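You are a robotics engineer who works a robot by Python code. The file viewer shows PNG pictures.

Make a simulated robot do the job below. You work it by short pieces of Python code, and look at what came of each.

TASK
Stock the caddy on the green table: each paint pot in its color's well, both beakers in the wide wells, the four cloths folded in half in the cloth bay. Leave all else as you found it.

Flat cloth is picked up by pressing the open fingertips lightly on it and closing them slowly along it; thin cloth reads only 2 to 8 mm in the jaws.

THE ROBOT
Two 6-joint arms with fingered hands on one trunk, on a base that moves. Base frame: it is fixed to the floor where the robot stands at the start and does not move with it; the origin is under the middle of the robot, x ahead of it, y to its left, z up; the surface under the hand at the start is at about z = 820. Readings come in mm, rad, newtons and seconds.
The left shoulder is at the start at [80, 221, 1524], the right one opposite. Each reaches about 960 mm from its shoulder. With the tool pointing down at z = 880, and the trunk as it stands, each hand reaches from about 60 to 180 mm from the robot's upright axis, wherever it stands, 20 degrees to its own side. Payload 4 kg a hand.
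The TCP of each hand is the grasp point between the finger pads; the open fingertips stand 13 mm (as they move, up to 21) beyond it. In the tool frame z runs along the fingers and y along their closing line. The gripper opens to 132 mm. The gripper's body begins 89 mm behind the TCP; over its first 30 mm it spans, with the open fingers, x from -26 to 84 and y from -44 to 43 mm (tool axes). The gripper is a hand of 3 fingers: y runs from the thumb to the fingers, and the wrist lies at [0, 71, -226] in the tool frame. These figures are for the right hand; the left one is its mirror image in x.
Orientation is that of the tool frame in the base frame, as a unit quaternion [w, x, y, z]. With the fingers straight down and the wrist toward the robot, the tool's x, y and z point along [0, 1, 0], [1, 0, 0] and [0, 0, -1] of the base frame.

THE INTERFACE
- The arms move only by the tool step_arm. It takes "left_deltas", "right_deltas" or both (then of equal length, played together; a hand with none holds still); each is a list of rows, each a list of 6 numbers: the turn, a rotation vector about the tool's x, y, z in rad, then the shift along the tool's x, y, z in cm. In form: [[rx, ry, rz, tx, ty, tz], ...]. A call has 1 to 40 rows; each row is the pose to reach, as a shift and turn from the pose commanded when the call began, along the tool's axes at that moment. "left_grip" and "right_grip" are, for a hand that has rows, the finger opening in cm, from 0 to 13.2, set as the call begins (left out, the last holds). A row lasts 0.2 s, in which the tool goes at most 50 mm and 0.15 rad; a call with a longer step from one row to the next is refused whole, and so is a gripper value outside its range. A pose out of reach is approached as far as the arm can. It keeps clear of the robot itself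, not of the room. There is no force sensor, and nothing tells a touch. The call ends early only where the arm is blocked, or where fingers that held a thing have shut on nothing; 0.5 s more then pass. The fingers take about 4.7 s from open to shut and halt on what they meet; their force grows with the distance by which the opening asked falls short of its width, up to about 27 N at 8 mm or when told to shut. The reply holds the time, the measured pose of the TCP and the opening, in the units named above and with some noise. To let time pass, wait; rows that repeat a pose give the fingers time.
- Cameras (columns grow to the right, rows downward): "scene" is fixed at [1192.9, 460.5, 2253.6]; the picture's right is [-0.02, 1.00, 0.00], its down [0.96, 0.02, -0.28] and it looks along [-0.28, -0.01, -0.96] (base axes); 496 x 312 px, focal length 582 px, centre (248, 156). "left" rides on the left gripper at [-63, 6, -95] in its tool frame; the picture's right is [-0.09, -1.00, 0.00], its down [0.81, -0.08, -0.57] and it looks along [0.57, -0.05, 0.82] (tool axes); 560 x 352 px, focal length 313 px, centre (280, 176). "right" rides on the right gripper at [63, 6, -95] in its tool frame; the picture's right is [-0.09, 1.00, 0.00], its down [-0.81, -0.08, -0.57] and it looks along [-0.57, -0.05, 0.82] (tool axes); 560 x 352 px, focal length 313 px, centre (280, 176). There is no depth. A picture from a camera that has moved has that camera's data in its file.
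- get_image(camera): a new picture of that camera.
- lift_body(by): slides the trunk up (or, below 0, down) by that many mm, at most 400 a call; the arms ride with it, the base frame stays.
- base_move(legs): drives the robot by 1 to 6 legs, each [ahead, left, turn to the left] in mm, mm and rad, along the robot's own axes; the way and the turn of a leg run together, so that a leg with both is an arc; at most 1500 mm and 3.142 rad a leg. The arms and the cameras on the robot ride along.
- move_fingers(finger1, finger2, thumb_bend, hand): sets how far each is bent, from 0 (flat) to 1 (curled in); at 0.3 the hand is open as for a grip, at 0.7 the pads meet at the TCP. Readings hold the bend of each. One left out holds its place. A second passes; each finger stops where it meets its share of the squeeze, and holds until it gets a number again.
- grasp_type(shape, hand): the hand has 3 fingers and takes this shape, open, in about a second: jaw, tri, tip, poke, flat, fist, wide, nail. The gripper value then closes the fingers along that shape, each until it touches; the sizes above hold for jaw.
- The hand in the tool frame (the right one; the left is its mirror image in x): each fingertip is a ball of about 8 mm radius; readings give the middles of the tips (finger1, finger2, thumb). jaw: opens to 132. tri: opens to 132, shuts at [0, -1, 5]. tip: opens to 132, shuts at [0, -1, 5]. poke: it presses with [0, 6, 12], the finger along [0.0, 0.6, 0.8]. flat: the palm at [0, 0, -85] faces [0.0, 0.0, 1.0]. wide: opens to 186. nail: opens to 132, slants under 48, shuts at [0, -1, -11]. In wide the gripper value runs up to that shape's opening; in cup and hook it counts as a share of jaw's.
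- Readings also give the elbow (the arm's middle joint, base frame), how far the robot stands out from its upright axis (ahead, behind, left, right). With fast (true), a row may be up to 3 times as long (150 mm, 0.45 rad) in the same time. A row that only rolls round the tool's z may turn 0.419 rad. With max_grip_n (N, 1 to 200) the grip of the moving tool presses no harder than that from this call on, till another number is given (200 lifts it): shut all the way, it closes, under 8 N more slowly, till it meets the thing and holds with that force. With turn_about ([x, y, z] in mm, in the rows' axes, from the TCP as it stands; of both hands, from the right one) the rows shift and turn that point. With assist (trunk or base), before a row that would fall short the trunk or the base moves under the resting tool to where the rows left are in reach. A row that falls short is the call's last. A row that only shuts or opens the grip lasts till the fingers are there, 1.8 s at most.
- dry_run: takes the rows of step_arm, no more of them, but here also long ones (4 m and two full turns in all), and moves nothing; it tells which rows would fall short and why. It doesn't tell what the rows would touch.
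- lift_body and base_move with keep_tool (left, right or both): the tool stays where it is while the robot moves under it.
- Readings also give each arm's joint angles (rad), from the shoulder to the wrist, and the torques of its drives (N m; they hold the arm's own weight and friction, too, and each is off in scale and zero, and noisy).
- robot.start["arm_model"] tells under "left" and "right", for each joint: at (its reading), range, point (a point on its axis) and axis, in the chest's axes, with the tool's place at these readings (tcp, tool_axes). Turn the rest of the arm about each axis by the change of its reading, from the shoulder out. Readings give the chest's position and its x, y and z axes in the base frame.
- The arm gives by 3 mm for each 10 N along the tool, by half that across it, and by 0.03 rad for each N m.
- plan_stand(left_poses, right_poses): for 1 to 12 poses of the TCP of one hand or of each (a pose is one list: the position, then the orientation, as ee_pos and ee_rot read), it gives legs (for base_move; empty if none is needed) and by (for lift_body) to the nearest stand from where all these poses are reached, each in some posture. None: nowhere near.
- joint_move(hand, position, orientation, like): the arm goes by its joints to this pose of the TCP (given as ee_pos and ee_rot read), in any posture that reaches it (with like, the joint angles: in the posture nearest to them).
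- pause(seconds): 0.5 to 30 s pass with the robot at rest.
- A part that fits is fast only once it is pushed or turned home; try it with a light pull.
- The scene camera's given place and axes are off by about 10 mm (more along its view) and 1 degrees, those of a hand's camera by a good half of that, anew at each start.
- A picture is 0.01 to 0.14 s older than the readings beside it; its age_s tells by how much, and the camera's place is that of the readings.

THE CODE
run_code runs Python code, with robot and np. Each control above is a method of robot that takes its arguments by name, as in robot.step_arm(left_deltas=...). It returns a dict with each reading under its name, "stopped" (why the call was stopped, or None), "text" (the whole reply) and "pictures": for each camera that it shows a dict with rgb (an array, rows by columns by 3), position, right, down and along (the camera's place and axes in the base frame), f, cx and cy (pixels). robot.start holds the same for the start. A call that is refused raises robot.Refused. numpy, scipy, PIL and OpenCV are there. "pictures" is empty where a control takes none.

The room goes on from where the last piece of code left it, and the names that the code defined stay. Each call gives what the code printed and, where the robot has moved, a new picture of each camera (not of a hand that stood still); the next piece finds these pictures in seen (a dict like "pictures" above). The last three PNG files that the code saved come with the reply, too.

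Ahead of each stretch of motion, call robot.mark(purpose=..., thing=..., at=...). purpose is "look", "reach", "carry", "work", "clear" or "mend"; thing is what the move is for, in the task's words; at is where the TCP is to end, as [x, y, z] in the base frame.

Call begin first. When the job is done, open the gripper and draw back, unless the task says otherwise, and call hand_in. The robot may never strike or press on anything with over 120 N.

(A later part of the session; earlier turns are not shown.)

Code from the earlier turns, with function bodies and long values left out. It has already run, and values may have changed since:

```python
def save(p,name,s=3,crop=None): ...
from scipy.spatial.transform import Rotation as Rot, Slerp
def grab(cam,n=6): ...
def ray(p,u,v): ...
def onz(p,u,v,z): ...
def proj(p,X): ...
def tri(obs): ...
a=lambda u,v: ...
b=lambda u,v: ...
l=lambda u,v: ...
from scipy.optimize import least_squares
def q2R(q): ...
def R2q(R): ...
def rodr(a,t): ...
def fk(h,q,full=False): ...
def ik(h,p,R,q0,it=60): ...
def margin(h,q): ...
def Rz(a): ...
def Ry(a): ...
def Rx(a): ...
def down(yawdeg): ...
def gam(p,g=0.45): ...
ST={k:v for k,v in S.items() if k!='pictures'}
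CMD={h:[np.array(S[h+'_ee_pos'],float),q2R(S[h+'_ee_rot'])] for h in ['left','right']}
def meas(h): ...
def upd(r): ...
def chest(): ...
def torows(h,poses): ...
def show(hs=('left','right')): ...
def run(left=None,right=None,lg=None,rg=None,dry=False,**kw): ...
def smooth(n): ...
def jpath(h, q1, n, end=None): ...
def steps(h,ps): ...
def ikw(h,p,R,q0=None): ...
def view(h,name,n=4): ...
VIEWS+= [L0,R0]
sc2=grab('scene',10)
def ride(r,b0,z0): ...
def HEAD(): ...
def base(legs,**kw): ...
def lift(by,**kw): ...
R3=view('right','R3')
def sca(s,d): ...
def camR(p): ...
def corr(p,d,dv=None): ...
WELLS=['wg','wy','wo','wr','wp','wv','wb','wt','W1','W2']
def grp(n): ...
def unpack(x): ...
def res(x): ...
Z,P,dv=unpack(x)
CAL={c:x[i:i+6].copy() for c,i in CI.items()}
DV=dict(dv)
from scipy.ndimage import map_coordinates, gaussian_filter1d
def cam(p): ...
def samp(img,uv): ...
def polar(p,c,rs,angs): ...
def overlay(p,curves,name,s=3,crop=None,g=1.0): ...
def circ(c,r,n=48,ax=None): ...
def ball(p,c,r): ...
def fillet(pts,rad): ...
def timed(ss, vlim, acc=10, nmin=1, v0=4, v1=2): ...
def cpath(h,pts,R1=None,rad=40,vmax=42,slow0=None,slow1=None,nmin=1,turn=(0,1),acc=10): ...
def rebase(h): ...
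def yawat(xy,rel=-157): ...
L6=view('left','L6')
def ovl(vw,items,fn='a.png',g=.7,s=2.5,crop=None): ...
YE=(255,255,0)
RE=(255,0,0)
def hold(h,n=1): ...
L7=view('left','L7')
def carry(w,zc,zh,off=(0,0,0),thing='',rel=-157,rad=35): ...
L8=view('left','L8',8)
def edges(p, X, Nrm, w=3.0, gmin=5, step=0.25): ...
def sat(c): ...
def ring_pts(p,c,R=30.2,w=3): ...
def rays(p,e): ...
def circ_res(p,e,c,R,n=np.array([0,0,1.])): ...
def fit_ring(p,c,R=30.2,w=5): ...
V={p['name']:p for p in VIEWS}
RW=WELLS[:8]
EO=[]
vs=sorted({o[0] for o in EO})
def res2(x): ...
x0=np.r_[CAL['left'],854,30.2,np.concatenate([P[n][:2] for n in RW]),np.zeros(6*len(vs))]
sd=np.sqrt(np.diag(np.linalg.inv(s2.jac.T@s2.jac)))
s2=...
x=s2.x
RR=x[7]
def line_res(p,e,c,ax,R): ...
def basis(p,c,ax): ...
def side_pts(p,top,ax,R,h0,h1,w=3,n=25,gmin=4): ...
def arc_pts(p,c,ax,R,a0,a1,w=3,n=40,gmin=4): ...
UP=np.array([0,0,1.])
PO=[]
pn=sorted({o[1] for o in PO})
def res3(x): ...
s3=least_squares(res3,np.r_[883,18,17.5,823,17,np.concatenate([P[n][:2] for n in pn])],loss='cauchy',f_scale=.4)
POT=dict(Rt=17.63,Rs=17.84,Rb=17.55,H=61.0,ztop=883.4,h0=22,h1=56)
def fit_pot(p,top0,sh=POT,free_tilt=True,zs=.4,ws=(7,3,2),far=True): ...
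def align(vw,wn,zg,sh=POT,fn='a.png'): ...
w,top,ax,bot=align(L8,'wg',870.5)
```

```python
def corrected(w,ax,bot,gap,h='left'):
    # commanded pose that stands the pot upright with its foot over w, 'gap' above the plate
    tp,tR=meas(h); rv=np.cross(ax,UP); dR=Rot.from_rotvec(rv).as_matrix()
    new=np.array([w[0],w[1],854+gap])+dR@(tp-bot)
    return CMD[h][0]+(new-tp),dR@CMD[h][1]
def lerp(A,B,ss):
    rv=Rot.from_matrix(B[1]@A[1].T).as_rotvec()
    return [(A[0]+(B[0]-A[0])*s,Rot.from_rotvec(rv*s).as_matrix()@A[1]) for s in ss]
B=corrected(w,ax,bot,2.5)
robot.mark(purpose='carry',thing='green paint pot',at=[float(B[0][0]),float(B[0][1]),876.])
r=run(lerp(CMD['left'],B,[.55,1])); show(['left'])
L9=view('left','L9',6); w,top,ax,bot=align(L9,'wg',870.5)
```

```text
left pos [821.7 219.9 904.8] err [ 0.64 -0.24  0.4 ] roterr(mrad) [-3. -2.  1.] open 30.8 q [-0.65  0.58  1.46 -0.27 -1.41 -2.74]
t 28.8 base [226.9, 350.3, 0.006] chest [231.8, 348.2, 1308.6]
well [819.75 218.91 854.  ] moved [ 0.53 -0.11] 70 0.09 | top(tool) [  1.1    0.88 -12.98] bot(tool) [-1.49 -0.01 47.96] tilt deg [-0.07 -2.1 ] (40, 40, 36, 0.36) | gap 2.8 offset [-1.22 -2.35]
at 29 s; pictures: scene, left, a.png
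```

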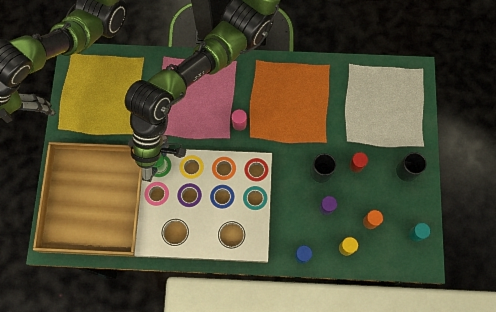

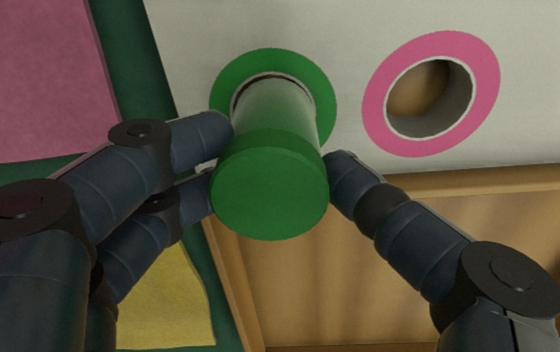

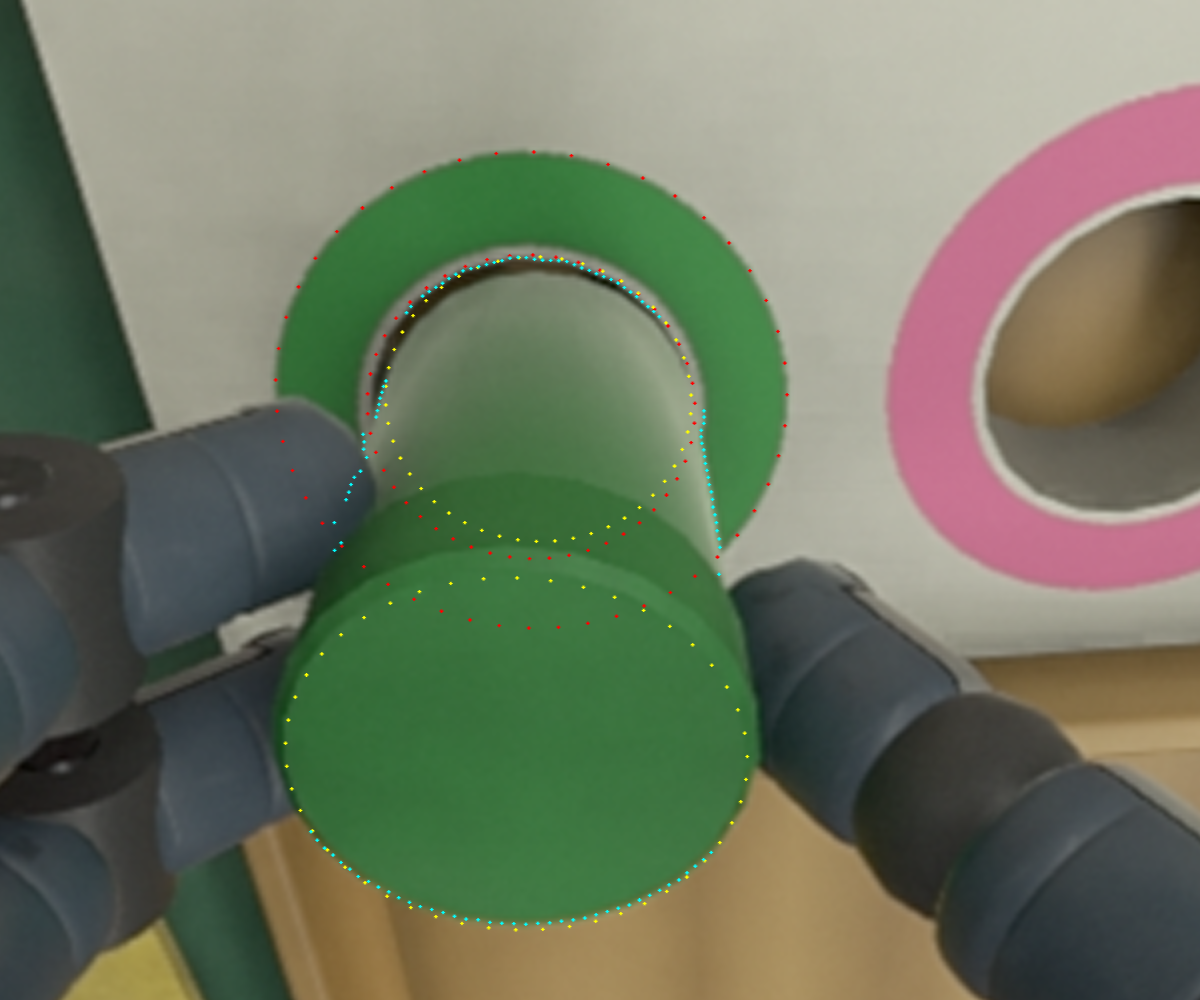

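```python
tp,tR=meas('left'); bot=tp+tR@[0.02,-0.35,48.01]; top=tp+tR@[0.34,1.15,-12.97]; ax=(top-bot)/61
print('offset',(w-bot)[:2],np.degrees(ax[:2]))
# depth of a well: its floor edge, seen in the teal and red wells
p=cam(V['L4'])
for n in ['wt','wr']:
    best=[]
    for z in np.arange(815,835,.5):
        c=np.r_[P[n][:2],z]; e1,e2,D=basis(p,c,UP); t=np.radians(np.linspace(150,210,15)); U=np.outer(np.cos(t),e1)+np.outer(np.sin(t),e2)
        best.append((np.linalg.norm(samp(p['rgb'],proj(p,c+U*19.1+[0,0,.7]))-samp(p['rgb'],proj(p,c+U*19.1-[0,0,.7])),axis=1).mean(),z))
    print(n,max(best))
B=corrected(w,UP,bot,2.0); 
C=(B[0]-[0,0,2+28.0],B[1])
pl=[B]+lerp(B,C,np.array([3,7,13,20,26,30])/30)
r=run(pl); show(['left']); print(ST['left_joint torques'])
L10=view('left','L10',4); save(L10,'a.png',2.5)
```

```text
offset [-1.26 -0.8 ] [-0.21  0.1 ]
wt (np.float64(8.267661544029359), np.float64(830.0))
wr (np.float64(8.500898896578635), np.float64(830.0))
left pos [820.2 219.5 879.1] err [0.4  0.15 5.49] roterr(mrad) [-2. -4.  1.] open 30.8 q [-0.65  0.55  1.41 -0.28 -1.34 -2.72]
t 30.6 base [226.8, 350.3, 0.006] chest [230.2, 348.7, 1308.9]
[0.7, 15.85, 0.76, 5.61, -0.03, 0.39, -0.05]
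at 31 s; pictures: scene, left, a.png
```

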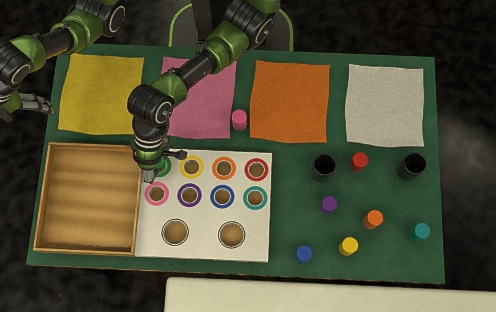

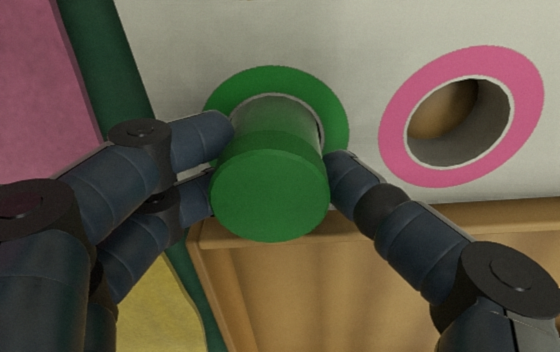

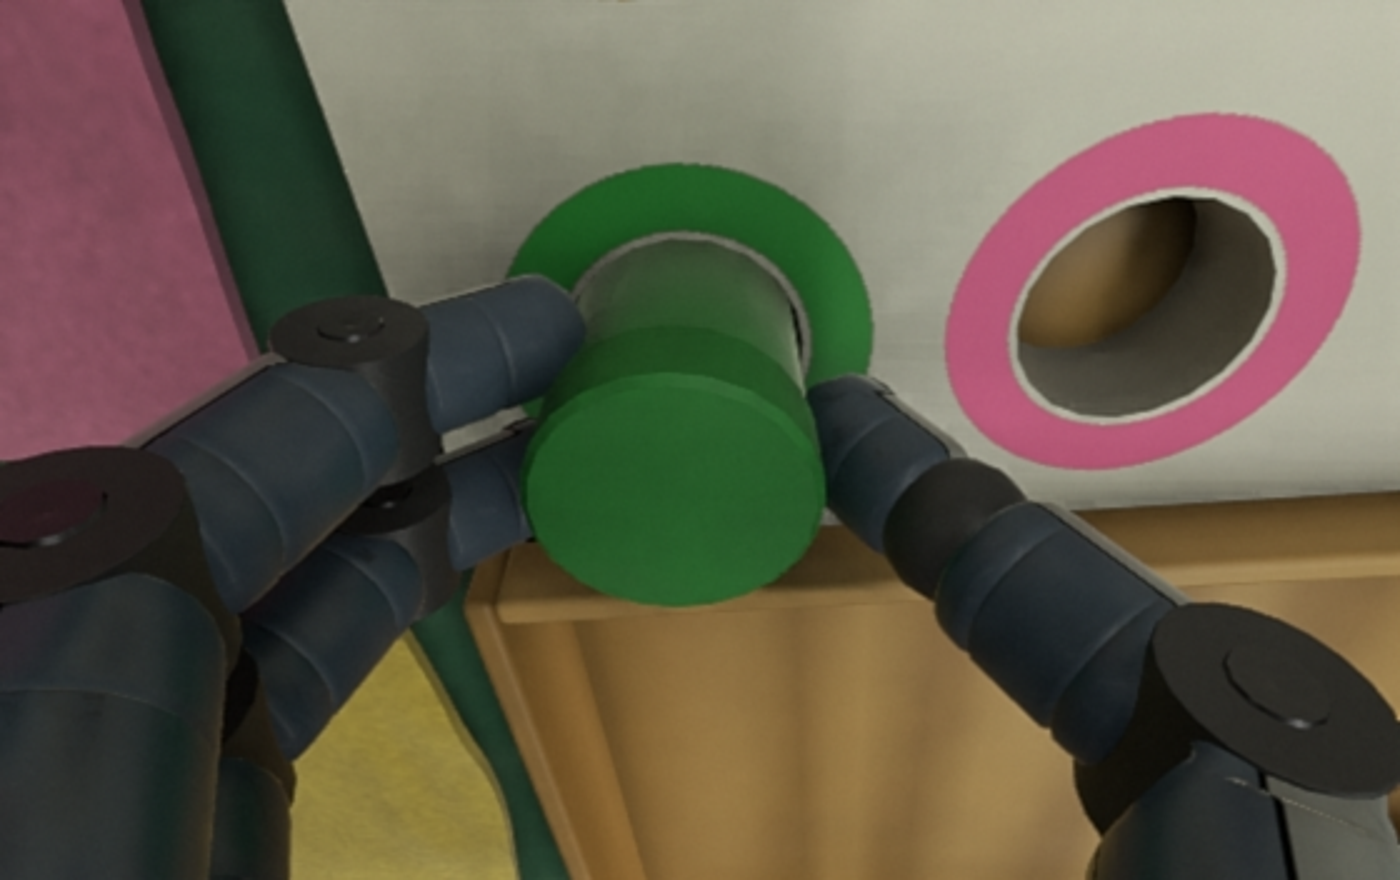

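```python
def tool_pt(vw,u,v,xt):
    p=corr(vw,CAL[vw['hand']]); tp,tR=vw['tool']; o=tR.T@(p['position']-tp); d=tR.T@ray(p,u,v); return o+d*(xt-o[0])/d[0]
print('grip 31: f1 distal',tool_pt(L7,350/2.5,325/2.5,-21),'middle',tool_pt(L7,30/2.5,500/2.5,-22),'thumb mid',tool_pt(L7,1280/2.5,685/2.5,-11),'thumb distal',tool_pt(L7,955/2.5,520/2.5,-3))
print('open 61: f1 distal',tool_pt(L6,216/2.5,325/2.5,-21),'thumb mid',tool_pt(L6,1385/2.5,715/2.5,-11),'thumb distal',tool_pt(L6,1065/2.5,535/2.5,-3))
print('open 132 (right): f1 distal',tool_pt(R3,1300/2.5,266/2.5,21),'thumb mid',tool_pt(R3,135/2.5,590/2.5,11))
for n in ['wp','wv','wb','wt','wy','wo','wr']:
    o=[]
    for yaw in [-135,-142,-150]:
        for z in [880,960]:
            q,e=ikw('left',[P[n][0],P[n][1],z],down(yaw)); o.append('%d/%d: %.2f%s'%(yaw,z,margin('left',q),'' if e<1e-3 else '!'))
    print(n,round(yawat(P[n],0)),o)
# beakers in the scene picture
ps=cam(sc2)
for z in [890,900,910]: print(z,onz(ps,*b(628,745),z),onz(ps,*b(1172,738),z), np.linalg.norm(onz(ps,*b(562,745),z)-onz(ps,*b(695,745),z)))
print('feet',onz(ps,*b(607,797),821),onz(ps,*b(1120,790),821))
p=cam(L6); 
for z in [890,895,900,905]:
    X=np.array([onz(p,u/2.5,v/2.5,z) for u,v in [(30,5),(100,60),(210,113),(330,142),(435,140),(530,108),(610,52),(655,5)]])
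    f=least_squares(lambda c:np.linalg.norm(X[:,:2]-c[:2],axis=1)-c[2],[815,630,27]); print(z,f.x)
```

```text
grip 31: f1 distal [-21.    36.15 -12.9 ] middle [-22.    47.56 -43.2 ] thumb mid [-11.   -50.22 -44.68] thumb distal [ -3.   -32.16 -16.59]
open 61: f1 distal [-21.    48.64 -14.96] thumb mid [-11.   -57.71 -47.17] thumb distal [ -3.   -45.01 -18.01]
open 132 (right): f1 distal [ 21.    71.77 -15.67] thumb mid [ 11.   -56.08 -47.24]
wp -31 ['-135/880: 0.48', '-135/960: 0.32', '-142/880: 0.52', '-142/960: 0.37', '-150/880: 0.58', '-150/960: 0.42']
wv -25 ['-135/880: 0.41', '-135/960: 0.27', '-142/880: 0.47', '-142/960: 0.32', '-150/880: 0.53', '-150/960: 0.38']
wb -18 ['-135/880: 0.41', '-135/960: 0.26', '-142/880: 0.46', '-142/960: 0.31', '-150/880: 0.53', '-150/960: 0.36']
wt -10 ['-135/880: 0.43', '-135/960: 0.28', '-142/880: 0.49', '-142/960: 0.33', '-150/880: 0.54', '-150/960: 0.38']
wy -27 ['-135/880: 0.26', '-135/960: 0.12', '-142/880: 0.32', '-142/960: 0.17', '-150/880: 0.39', '-150/960: 0.23']
wo -20 ['-135/880: 0.28', '-135/960: 0.13', '-142/880: 0.34', '-142/960: 0.18', '-150/880: 0.40', '-150/960: 0.24']
wr -12 ['-135/880: 0.32', '-135/960: 0.16', '-142/880: 0.38', '-142/960: 0.21', '-150/880: 0.44', '-150/960: 0.26']
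890 [811.59 627.22 890.  ] [801.01 848.09 890.  ] 54.015166020696995
900 [814.36 625.97 900.  ] [803.86 845.23 900.  ] 53.62073967951137
910 [817.13 624.72 910.  ] [806.71 842.37 910.  ] 53.22631333832563
feet [815.68 626.91 821.  ] [805.08 844.76 821.  ]
890 [810.74 625.97  32.05]
895 [813.   625.97  29.64]
900 [815.25 625.97  27.23]
905 [817.51 625.97  24.83]
at 31 s; pictures: none, as the robot has not moved
```

```python
P['B1']=np.array([815.5,626,900.5]); P['B2']=np.array([805,845,900.5])
WELL=dict(green='wg',yellow='wy',orange='wo',red='wr',pink='wp',purple='wv',blue='wb',teal='wt',B1='W1',B2='W2')
DONE={}
def obstacles(skip):
    return [(DONE[n] if n in DONE else P[n],27 if n[0]=='B' else 18.3) for n in WELL if n!=skip]
def clearance(xy,yaw,skip,ext=60):
    R=down(yaw); m=1e9
    for c,r_ in obstacles(skip):
        t=R.T@np.r_[c[:2]-xy[:2],0]
        for (y0,y1,hx) in ((0,ext+2,22),(-ext,0,11)):
            m=min(m,np.hypot(max(abs(t[0])-hx,0),max(y0-t[1],t[1]-y1,0))-r_)
    return m
def pick_yaw(n,pref=-140,zs=(872,965),ext=60):
    best=None
    for yaw in range(-195,-104,3):
        ms=[]
        for z in zs:
            q,e=ikw('left',[P[n][0],P[n][1],z],down(yaw)); ms.append(margin('left',q) if e<1e-3 else -1)
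        c=clearance(P[n],yaw,n,ext); sc_=min(c,22)+100*min(min(ms),.2)-.08*abs(yaw-pref)
        if best is None or sc_>best[0]: best=(sc_,yaw,round(c),round(min(ms),2))
    return best[1:]
GOFF=np.array([.3,1.1,0]); ZG=872; OPEN=54
def nm(n): return n+' paint pot' if n[0]!='B' else 'beaker'
def go_next(prev,n,zh=918,zt=940,op=OPEN,off=GOFF,ext=60):
    DONE[prev]=P[WELL[prev]]*[1,1,0]+[0,0,892]
    rebase('left'); p0=CMD['left'][0].copy()
    robot.mark(purpose='clear',thing=nm(prev),at=[float(p0[0]),float(p0[1]),float(zt)])
    run(hold('left',1),lg=OPEN if prev[0]!='B' else 72)
    yaw,c,m=pick_yaw(n,ext=ext); R1=down(yaw); t=P[n]-R1@off; print('yaw',yaw,'clear',c,'margin',m)
    pl=cpath('left',[[p0[0],p0[1],zt],[t[0],t[1],zt],[t[0],t[1],zh]],R1,rad=[(28,40),(40,22)],slow0=(15,14),turn=(35,-5))
    robot.mark(purpose='reach',thing=nm(n),at=[float(t[0]),float(t[1]),float(ZG)])
    run(pl,lg=op); show(['left'])
def locate(n,sh=POT,fn='a.png',ws=(8,4,2)):
    vw=view('left','loc_%s_%d'%(n,len(VIEWS)),4); p=corr(vw,CAL['left'])
    top,ax,info,E=fit_pot(p,P[n]*[1,1,0]+[0,0,sh['ztop']],sh,free_tilt=False,zs=.2,ws=ws)
    tp,tR=vw['tool']; print(n,'at',top,'moved',(top-P[n])[:2],info,'in tool',tR.T@(top-tp))
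    overlay(p,[(circ(top,sh['Rt']),YE),(circ(top-[0,0,sh['H']],sh['Rb']),YE)]+[(e,(0,255,255)) for e in E if len(e)],fn,2,g=.75)
    ok=info[0]>25 and info[3]<.7 and np.linalg.norm((top-P[n])[:2])<6
    if ok: P[n]=top
    return ok
go_next('green','pink'); print(locate('pink'))
```

```text
yaw -177 clear 180 margin 0.19
left pos [693.9 415.3 913.4] err [-0.06  0.29 -4.6 ] roterr(mrad) [ 3.  0. -4.] open 53.7 q [-0.47  0.09  2.21 -0.33 -1.67 -2.77]
t 34.8 base [226.9, 350.3, 0.006] chest [231.0, 348.9, 1308.7]
pink at [693.23 414.09 883.45] moved [ 0.36 -0.56] (40, 50, 40, 0.36) in tool [ 1.26  0.73 29.94]
True
at 35 s; pictures: scene, left, a.png
```

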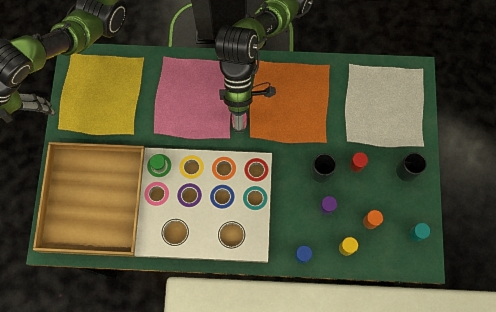

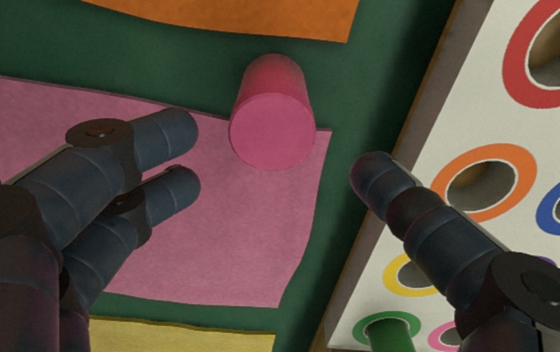

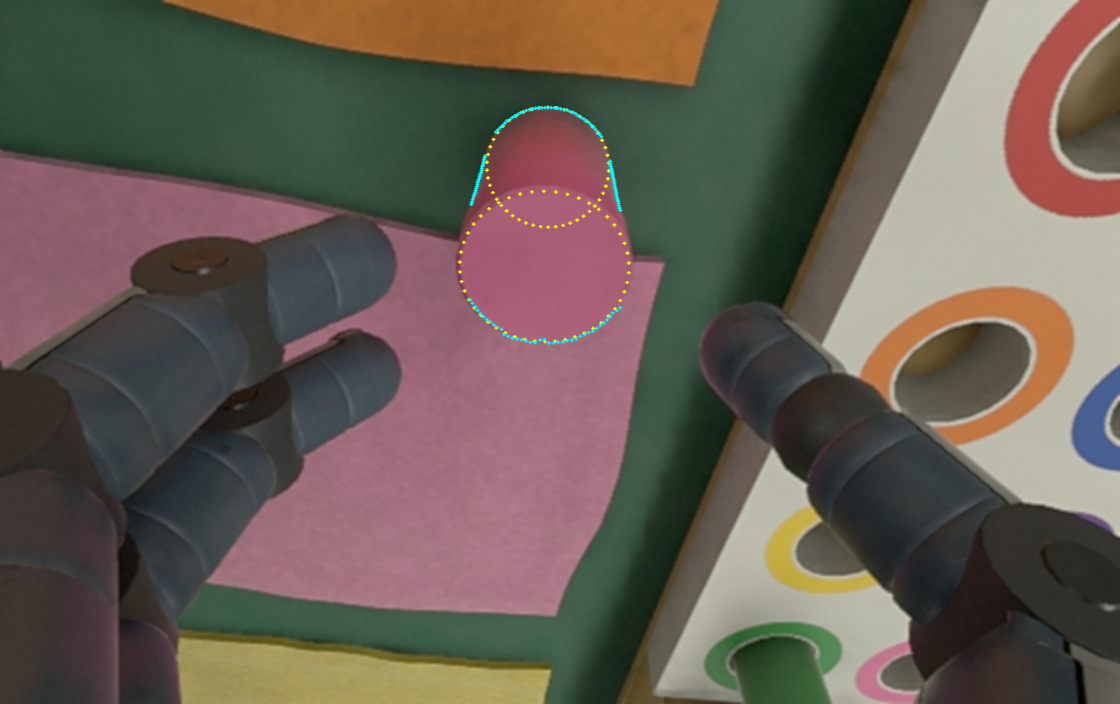

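```python
GZ={}
def descend(n,zg=None,off=GOFF):
    zg=zg or ZG
    rebase('left'); R1=CMD['left'][1]; t=P[n]-R1@off
    robot.mark(purpose='reach',thing=nm(n),at=[float(t[0]),float(t[1]),float(zg)])
    run(cpath('left',[[t[0],t[1],CMD['left'][0][2]-14],[t[0],t[1],zg]],rad=6,slow1=(12,10))); show(['left'])
def grip(n,f=12):
    run(hold('left'),lg=0,max_grip_n=f); GZ[n]=meas('left')[0][2]; print('open',ST['left_opening'],ST['left_fingertips'])
    return ST['left_opening']
def carry(n,zc,gap=8,off=(0.2,0.8,0),yaw=-137,sh=POT):
    w=P[WELL[n]]; zh=854+gap+GZ[n]-(sh['ztop']-sh['H'])
    rebase('left'); p0=CMD['left'][0]; R1=down(yaw); t=np.array([w[0],w[1],0])-R1@np.array(off,float)
    pl=cpath('left',[[p0[0],p0[1],zc],[t[0],t[1],zc],[t[0],t[1],zh]],R1,rad=[(40,35),(35,28)],slow0=(10,12),slow1=(10,8),turn=(45,-20))
    robot.mark(purpose='carry',thing=nm(n),at=[float(t[0]),float(t[1]),float(GZ[n]+9)])
    r=run(pl); show(['left']); return r
def fetch(n,zc=958):
    descend(n)
    if not locate(n,fn='b.png',ws=(6,3,2)): print('pot not where expected'); return
    tp,tR=meas('left'); o=tR.T@(P[n]-tp)
    if np.linalg.norm(o[:2]-GOFF[:2])>3: print('off centre',o); return
    op=grip(n)
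    if not 27<op<35: print('odd grip'); return
    carry(n,zc); vw=view('left','hov_'+n,6)
    return align(vw,WELL[n],GZ[n])
import functools
_fp=fit_pot
def fit_pot(p,top0,sh=POT,free_tilt=True,zs=.4,ws=(4,3,2),far=True): return _fp(p,top0,sh,free_tilt,zs,ws,far)
AL=fetch('pink',945)
```

```text
left pos [694.6 415.1 871.9] err [ 0.29  0.65 -0.1 ] roterr(mrad) [ 1.  1. -4.] open 53.7 q [-0.47  0.03  2.14 -0.33 -1.55 -2.72]
t 36.1 base [226.9, 350.3, 0.006] chest [230.9, 348.9, 1308.7]
pink at [693.06 414.36 883.44] moved [-0.17  0.27] (40, 50, 40, 0.28) in tool [  0.65   1.59 -11.54]
open 29.3 [[-12.1, 24.5, 5.4], [11.9, 23.6, 5.5], [-0.1, -20.6, 2.5]]
left pos [891.8 217.8 910.8] err [ 0.39 -1.12 -0.5 ] roterr(mrad) [ 1.  2. -3.] open 27.7 q [-0.65  0.92  0.84 -0.69 -1.6  -1.83]
t 41.3 base [226.8, 350.3, 0.004] chest [232.2, 347.8, 1308.6]
well [891.54 218.63 854.  ] moved [0.58 0.41] 73 0.23 | top(tool) [  1.53   2.14 -11.79] bot(tool) [ 1.3   1.14 49.2 ] tilt deg [-0.44 -0.85] (40, 40, 40, 0.28) | gap 7.6 offset [-0.22  2.52]
at 41 s; pictures: scene, left, b.png, a.png
```

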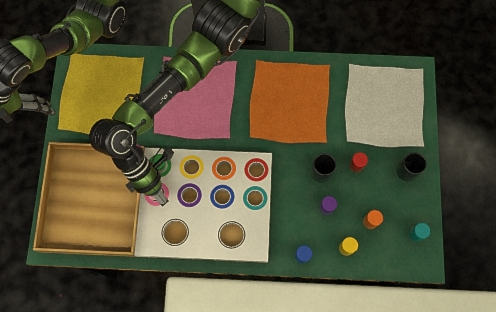

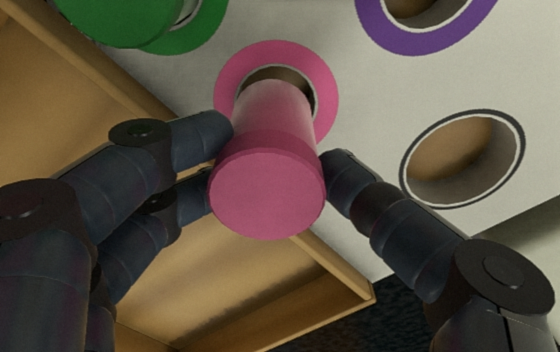

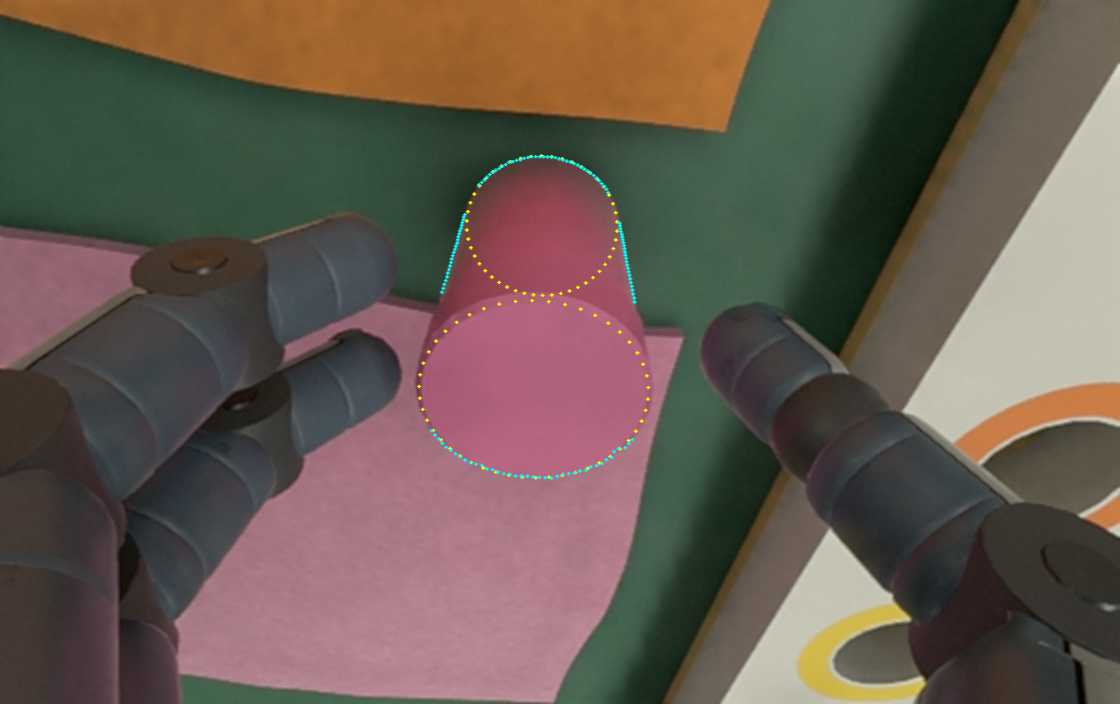

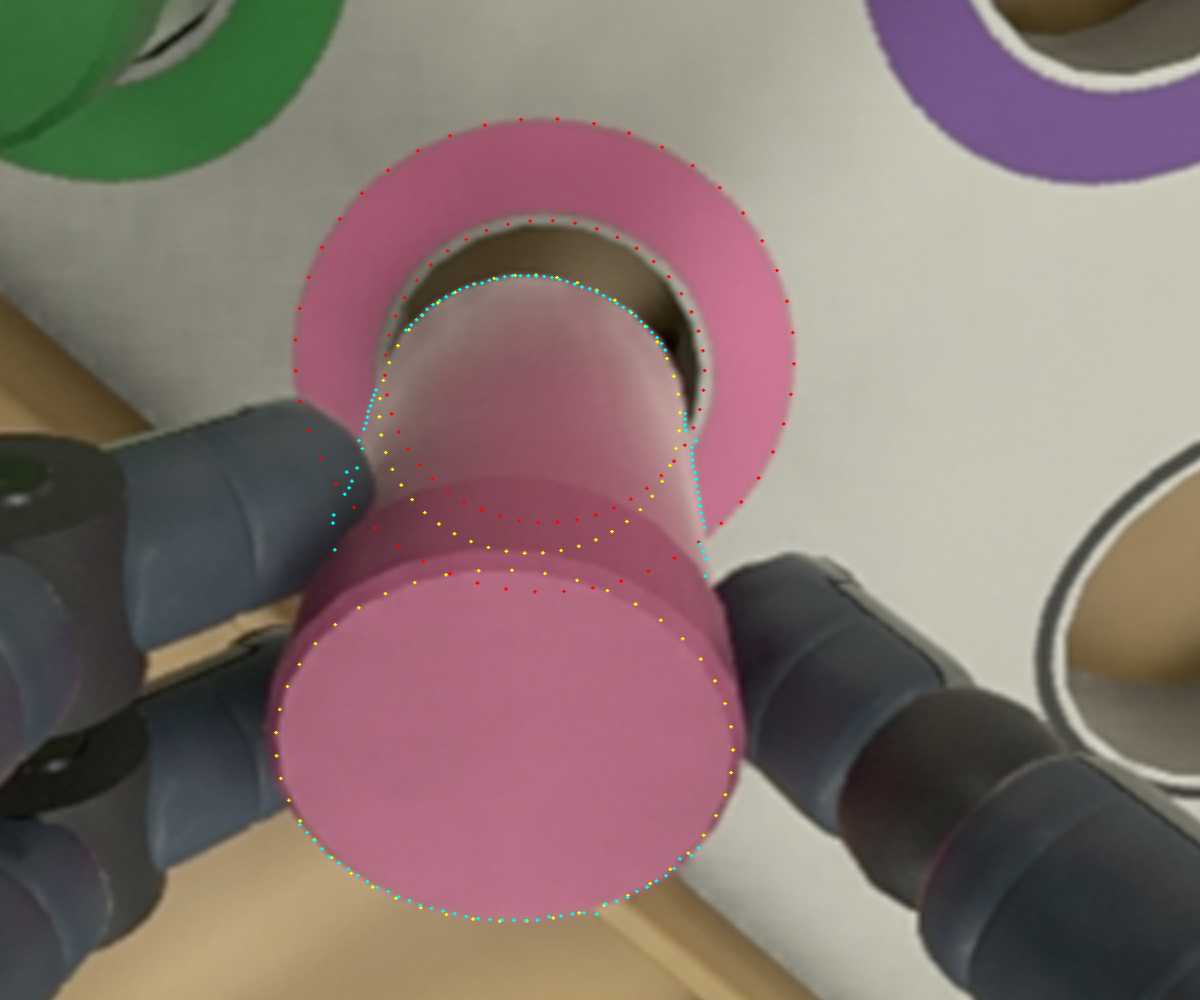

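```python
def insert(n,AL,sh=POT,floor=830.5,eexp=(0.3,-0.3),tol=.6):
    w,top,ax,bot=AL; tp,tR=meas('left'); bt=tR.T@(bot-tp)
    err=tp-CMD['left'][0]
    B=corrected(w,ax,bot,2.5); B=(B[0]+np.r_[.8*(err[:2]-eexp),0],B[1])
    robot.mark(purpose='carry',thing=nm(n),at=[float(B[0][0]),float(B[0][1]),float(B[0][2]-26)])
    run(lerp(CMD['left'],B,[.6,1]))
    tp,tR=meas('left'); bot=tp+tR@bt; o=(w-bot)[:2]; print('left over',o,'gap',round(bot[2]-854,1))
    if np.linalg.norm(o)>2.5: print('too far off'); return False
    A=tuple(CMD['left']); s=np.r_[o*.8,0] if np.linalg.norm(o)>tol else np.zeros(3); gap=bot[2]-854
    pl=[(A[0]+s-[0,0,d],A[1]) for d in (0.5,3.5,gap+6)]
    run(pl); e=meas('left')[0]-CMD['left'][0]; print('in 6 mm, err',e,'tq',ST['left_joint torques'][1])
    vw=view('left','in_'+n,2); p=corr(vw,CAL['left']); tp,tR=vw['tool']
    t0=tR.T@(AL[1]-V_hov_tool[0]) if False else None
    if e[2]>2.2: print('on the rim?'); save(vw,'a.png',2.5); return False
    A=tuple(CMD['left']); D=854-6-floor+0.7
    run([(A[0]-[0,0,D*f],A[1]) for f in (.35,.7,.92,1)]); show(['left']); print('tq',ST['left_joint torques'][1])
    return True
print(insert('pink',AL))
```

```text
left over [-0.01  1.1 ] gap 3.1
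in 6 mm, err [ 0.27 -1.39  0.17] tq 25.27
left pos [891.7 221.4 881.1] err [ 0.07 -0.99  2.27] roterr(mrad) [ 2.  2. -3.] open 27.7 q [-0.64  0.9   0.79 -0.67 -1.54 -1.79]
t 44.2 base [226.8, 350.3, 0.006] chest [231.2, 348.1, 1308.8]
tq 22.92
True
at 44 s; pictures: scene, left
```

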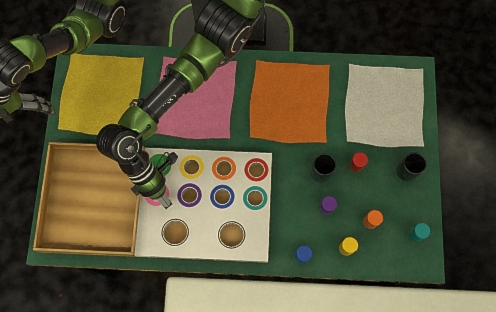

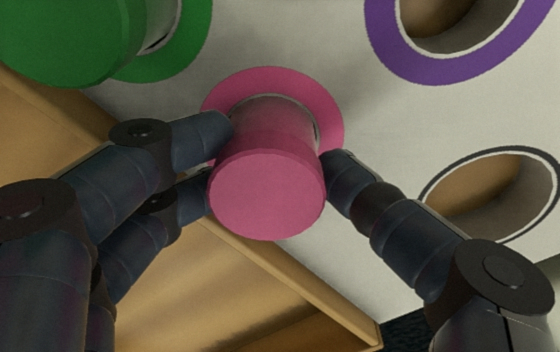

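```python
def go_next(prev,n,zh=918,zt=940,op=OPEN,off=GOFF,ext=60,rel=OPEN):
    DONE[prev]=P[WELL[prev]]*[1,1,0]+[0,0,892]
    p0=CMD['left'][0].copy(); p0[2]=max(p0[2],meas('left')[0][2])
    robot.mark(purpose='clear',thing=nm(prev),at=[float(p0[0]),float(p0[1]),float(zt)])
    run([(p0,CMD['left'][1])]*3,lg=rel)
    yaw,c,m=pick_yaw(n,ext=ext); R1=down(yaw); t=P[n]-R1@off; print('yaw',yaw,'clear',c,'margin',m,'open',ST['left_opening'])
    pl=cpath('left',[[p0[0],p0[1],zt],[t[0],t[1],zt],[t[0],t[1],zh]],R1,rad=[(28,40),(40,22)],slow0=(15,14),turn=(35,-5))
    robot.mark(purpose='reach',thing=nm(n),at=[float(t[0]),float(t[1]),float(ZG)])
    run(pl,lg=op if op!=rel else None); show(['left'])
insert.__defaults__=(POT,831.8,(0.3,-0.7),.6)
go_next('pink','purple',zh=922); print(locate('purple'))
```

```text
yaw -120 clear 24 margin 0.3 open 53.2
left pos [908.2 639.1 921.6] err [ 0.27 -1.42 -0.4 ] roterr(mrad) [ 1.  4. -2.] open 53.7 q [ 0.01  0.6   1.46 -0.58 -1.64 -2.28]
t 49.8 base [226.9, 350.3, 0.006] chest [232.1, 349.4, 1308.6]
purple at [907.68 639.83 883.39] moved [0.04 0.41] (40, 46, 33, 0.23) in tool [-0.67 -0.41 38.21]
True
at 50 s; pictures: scene, left, a.png
```

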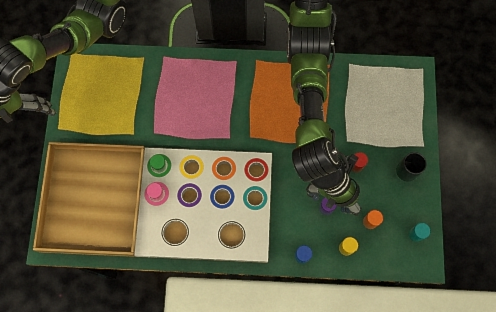

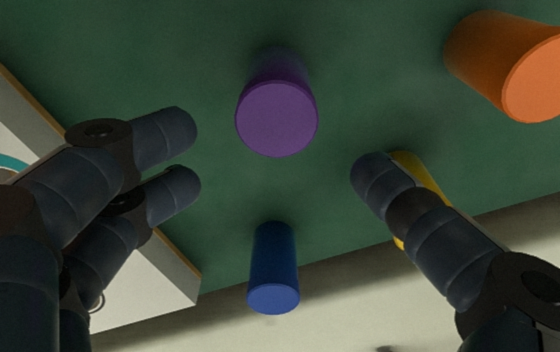

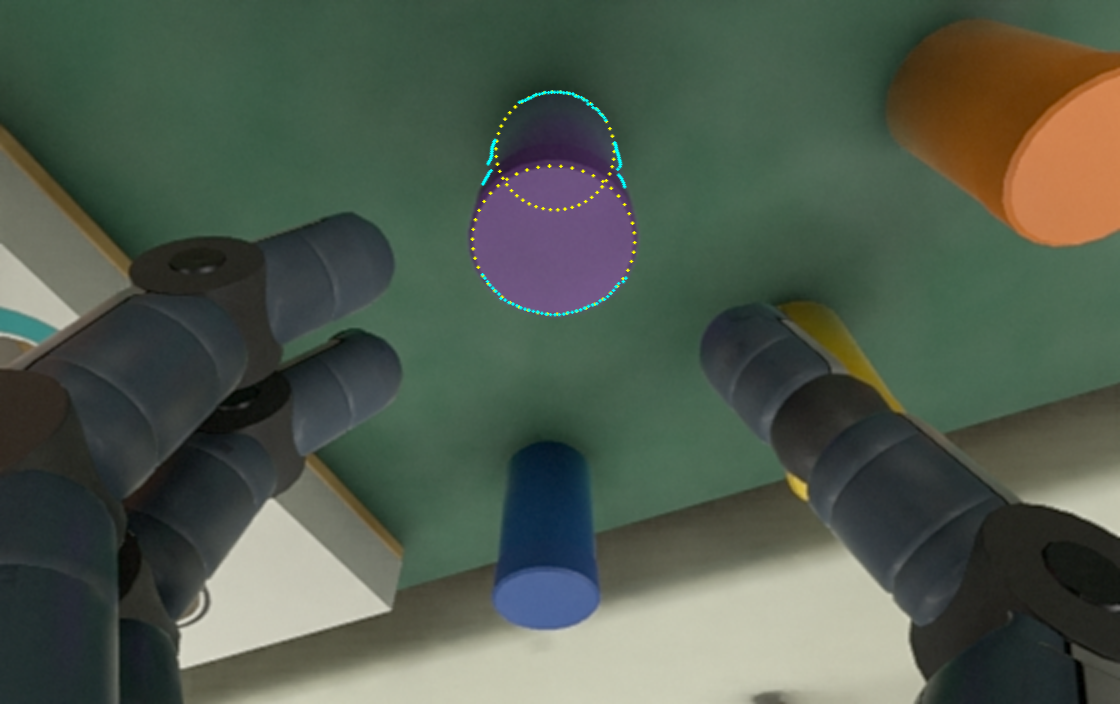

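```python
import inspect
def carry(n,zc,gap=8,off=(0.6,0.6,0),yaw=-137,sh=POT,ff=(0.2,1.3,0)):
    w=P[WELL[n]]; zh=854+gap+GZ[n]-(sh['ztop']-sh['H'])
    rebase('left'); p0=CMD['left'][0]; R1=down(yaw); t=np.array([w[0],w[1],0])-R1@np.array(off,float)+ff
    pl=cpath('left',[[p0[0],p0[1],zc],[t[0],t[1],zc],[t[0],t[1],zh]],R1,rad=[(40,35),(35,28)],slow0=(10,12),slow1=(10,8),turn=(45,-20))
    robot.mark(purpose='carry',thing=nm(n),at=[float(t[0]),float(t[1]),float(GZ[n]+9)])
    r=run(pl); show(['left']); return r
def go_next(prev,n,zh=920,zt=940,op=OPEN,off=GOFF,ext=60,rel=OPEN):
    DONE[prev]=P[WELL[prev]]*[1,1,0]+[0,0,892]
    p0=CMD['left'][0].copy(); p0[2]=max(p0[2],meas('left')[0][2])
    robot.mark(purpose='clear',thing=nm(prev),at=[float(p0[0]),float(p0[1]),float(zt)])
    t0=ST['time_s']; run([(p0,CMD['left'][1])]*2,lg=rel)
    yaw,c,m=pick_yaw(n,ext=ext); R1=down(yaw); t=P[n]-R1@off+[0,1,0]; print('yaw',yaw,'clear',c,'margin',m,'open',ST['left_opening'],'dt',round(ST['time_s']-t0,1))
    pl=cpath('left',[[p0[0],p0[1],zt],[t[0],t[1],zt],[t[0],t[1],zh]],R1,rad=[(28,40),(40,22)],slow0=(15,14),turn=(35,-5))
    robot.mark(purpose='reach',thing=nm(n),at=[float(t[0]),float(t[1]),float(ZG)])
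    run(pl,lg=op if op!=rel else None); show(['left'])
AL=fetch('purple',948)
```

```text
left pos [908.4 640.9 872.3] err [ 0.43 -0.03  0.3 ] roterr(mrad) [-1.  4. -2.] open 53.7 q [ 0.01  0.56  1.38 -0.58 -1.54 -2.22]
t 51.3 base [226.9, 350.3, 0.006] chest [232.1, 349.4, 1308.7]
purple at [907.55 640.04 883.34] moved [-0.14  0.21] (40, 50, 27, 0.19) in tool [ -0.35   1.2  -11.04]
open 28.4 [[-12.4, 23.1, 6.4], [11.5, 21.9, 6.0], [0.2, -22.2, 3.3]]
left pos [891.3 302.  912. ] err [-0.94  0.69  0.2 ] roterr(mrad) [ 0.  0. -1.] open 28.6 q [-0.55  0.74  1.18 -0.67 -1.66 -2.  ]
t 57.5 base [226.9, 350.3, 0.006] chest [232.1, 348.2, 1308.6]
well [892.23 299.66 854.  ] moved [0.22 0.49] 71 0.15 | top(tool) [  1.1    1.63 -11.13] bot(tool) [-2.33  0.44 49.76] tilt deg [ 1.38 -3.12] (40, 43, 37, 0.37) | gap 8.2 offset [ 2.84 -3.75]
at 58 s; pictures: scene, left, b.png, a.png
```

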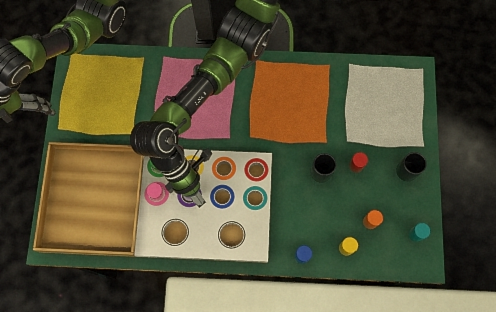

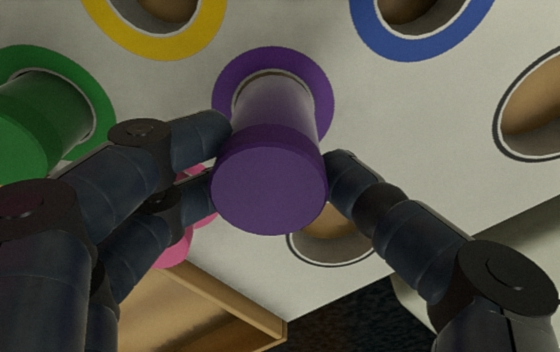

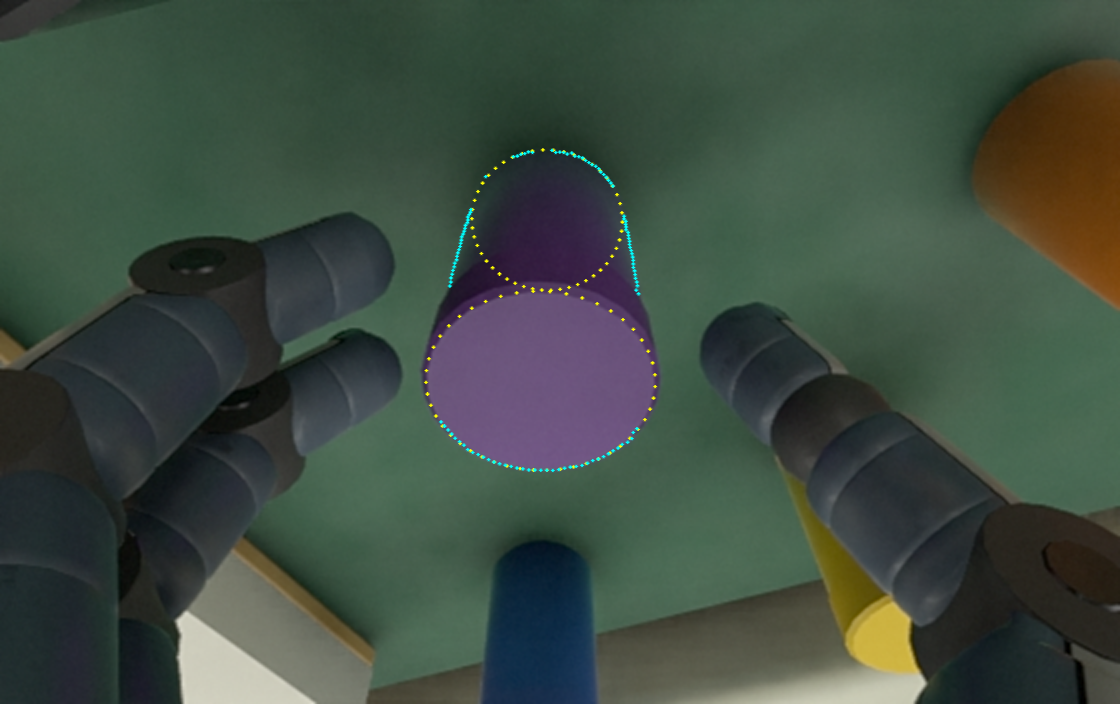

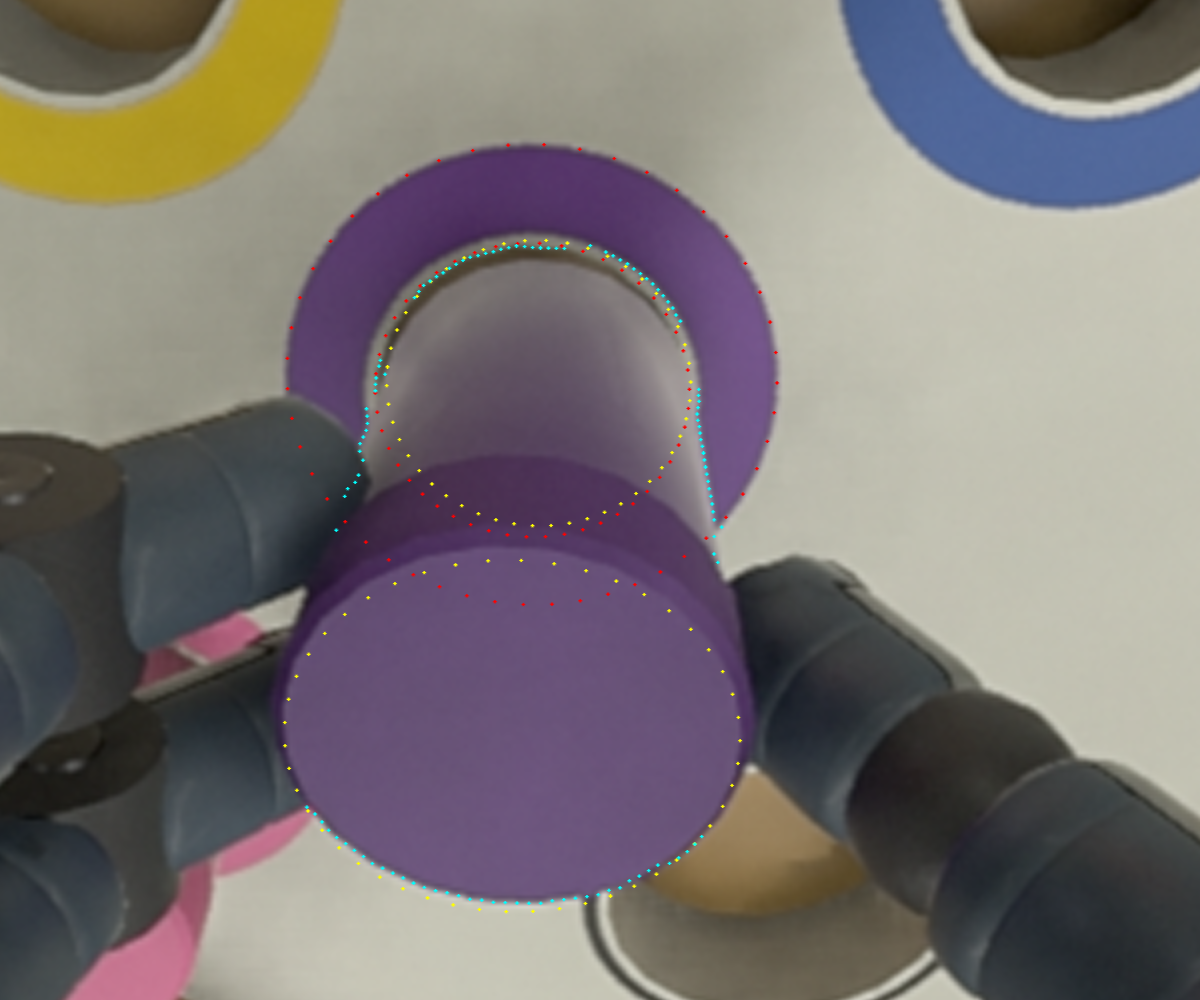

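```python
def foot_pts(p,c,ax,R,w,a=62,n=45):
    e1,e2,D=basis(p,c,ax); t=np.radians(np.linspace(-a,a,n)); U=np.outer(np.cos(t),e1)+np.outer(np.sin(t),e2); X=c+U*R
    uv=proj(p,X); tg=np.gradient(uv,axis=0); nn=np.stack([tg[:,1],-tg[:,0]],1); nn/=np.linalg.norm(nn,axis=1)[:,None]; nn*=np.sign((nn*(proj(p,X+U*.1)-uv)).sum(1))[:,None]
    ts=np.arange(-w-1.5,w+1.51,.25); I=samp(p['rgb'],uv[:,None]+ts[None,:,None]*nn[:,None])
    G=-gaussian_filter1d(.6*I[...,2]+.4*I[...,1],2.4,axis=1,order=1)*4; out=[]
    for i in range(n):
        for k in range(6,len(ts)-6):
            if G[i,k]>5 and G[i,k]>=G[i,k-1] and G[i,k]>G[i,k+1]:
                d=.5*(G[i,k-1]-G[i,k+1])/(G[i,k-1]-2*G[i,k]+G[i,k+1]); out.append(uv[i]+nn[i]*(ts[k]+d*.25)); break
    return np.array(out).reshape(-1,2)
def fit_held(p,top0,ax0,sh=POT):
    x=np.r_[top0,ax0[:2]]
    for w in (8,3,2):
        ax=np.r_[x[3:5],1]; ax/=np.linalg.norm(ax); c=x[:3]
        A=arc_pts(p,c,ax,sh['Rt'],125,235,w); B=foot_pts(p,c-ax*sh['H'],ax,sh['Rb'],w)
        def rs_(x):
            ax=np.r_[x[3:5],1]; ax/=np.linalg.norm(ax); c=x[:3]
            return np.r_[circ_res(p,A,c,sh['Rt'],ax),circ_res(p,B,c-ax*sh['H'],sh['Rb'],ax)]
        f=least_squares(lambda x:np.r_[rs_(x),[(x[2]-top0[2])]*30],x,loss='soft_l1' if w>4 else 'cauchy',f_scale=.5,x_scale=[1,1,1,.02,.02]); x=f.x
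    ax=np.r_[x[3:5],1]; ax/=np.linalg.norm(ax); r=np.abs(rs_(x))
    return x[:3],ax,(len(A),len(B),round(float(np.median(r[:len(A)])),2),round(float(np.median(r[len(A):])),2)),(A,B)
def align(vw,wn,zg,sh=POT,fn='a.png'):
    p=corr(vw,CAL['left']); tp,tR=vw['tool']
    w,ne,me=fit_ring(p,P[wn],RR)
    top,ax,info,E=fit_held(p,tp+tR@[.3,1.2,zg-sh['ztop']],-tR[:,2],sh)
    bot=top-ax*sh['H']
    print('well',w,'moved',(w-P[wn])[:2],ne,round(me,2),'| top(tool)',tR.T@(top-tp),'bot(tool)',tR.T@(bot-tp),'tilt deg',np.degrees(ax[:2]),info,'| gap',round(bot[2]-854,1),'offset',(w-bot)[:2])
    overlay(p,[(circ(w,RR),RE),(circ(w,19.3),RE),(circ(top,sh['Rt']),YE),(circ(bot,sh['Rb']),YE)]+[(e,(0,255,255)) for e in E if len(e)],fn,3,crop=(140,10,440,260),g=.75)
    return w,top,ax,bot
V={p['name']:p for p in VIEWS}
align(L8,'wg',870.5); align(L9,'wg',870.5); align(V['hov_pink'],'wp',GZ['pink'])
AL=align(V['hov_purple'],'wv',GZ['purple'])
```

```text
well [819.82 219.07 854.  ] moved [0.59 0.05] 75 0.14 | top(tool) [  0.39   1.14 -12.91] bot(tool) [ 0.04 -0.3  48.08] tilt deg [-1.3   0.02] (40, 45, 0.2, 0.25) | gap 10.0 offset [0.21 1.83]
well [819.75 218.91 854.  ] moved [ 0.53 -0.11] 70 0.09 | top(tool) [  0.52   1.03 -12.91] bot(tool) [ 0.17 -0.04 48.08] tilt deg [ 0.18 -0.01] (40, 45, 0.16, 0.12) | gap 2.7 offset [-0.92 -0.71]
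well [891.54 218.63 854.  ] moved [0.58 0.41] 73 0.23 | top(tool) [  1.65   2.16 -11.71] bot(tool) [ 1.32  1.12 49.28] tilt deg [-0.4  -0.94] (40, 45, 0.12, 0.23) | gap 7.5 offset [-0.24  2.52]
well [892.23 299.66 854.  ] moved [0.22 0.49] 71 0.15 | top(tool) [  0.03   1.73 -11.2 ] bot(tool) [-0.19  0.48 49.78] tilt deg [-0.72 -0.95] (39, 42, 0.13, 0.11) | gap 8.2 offset [ 1.41 -2.15]
at 58 s; pictures: a.png
```

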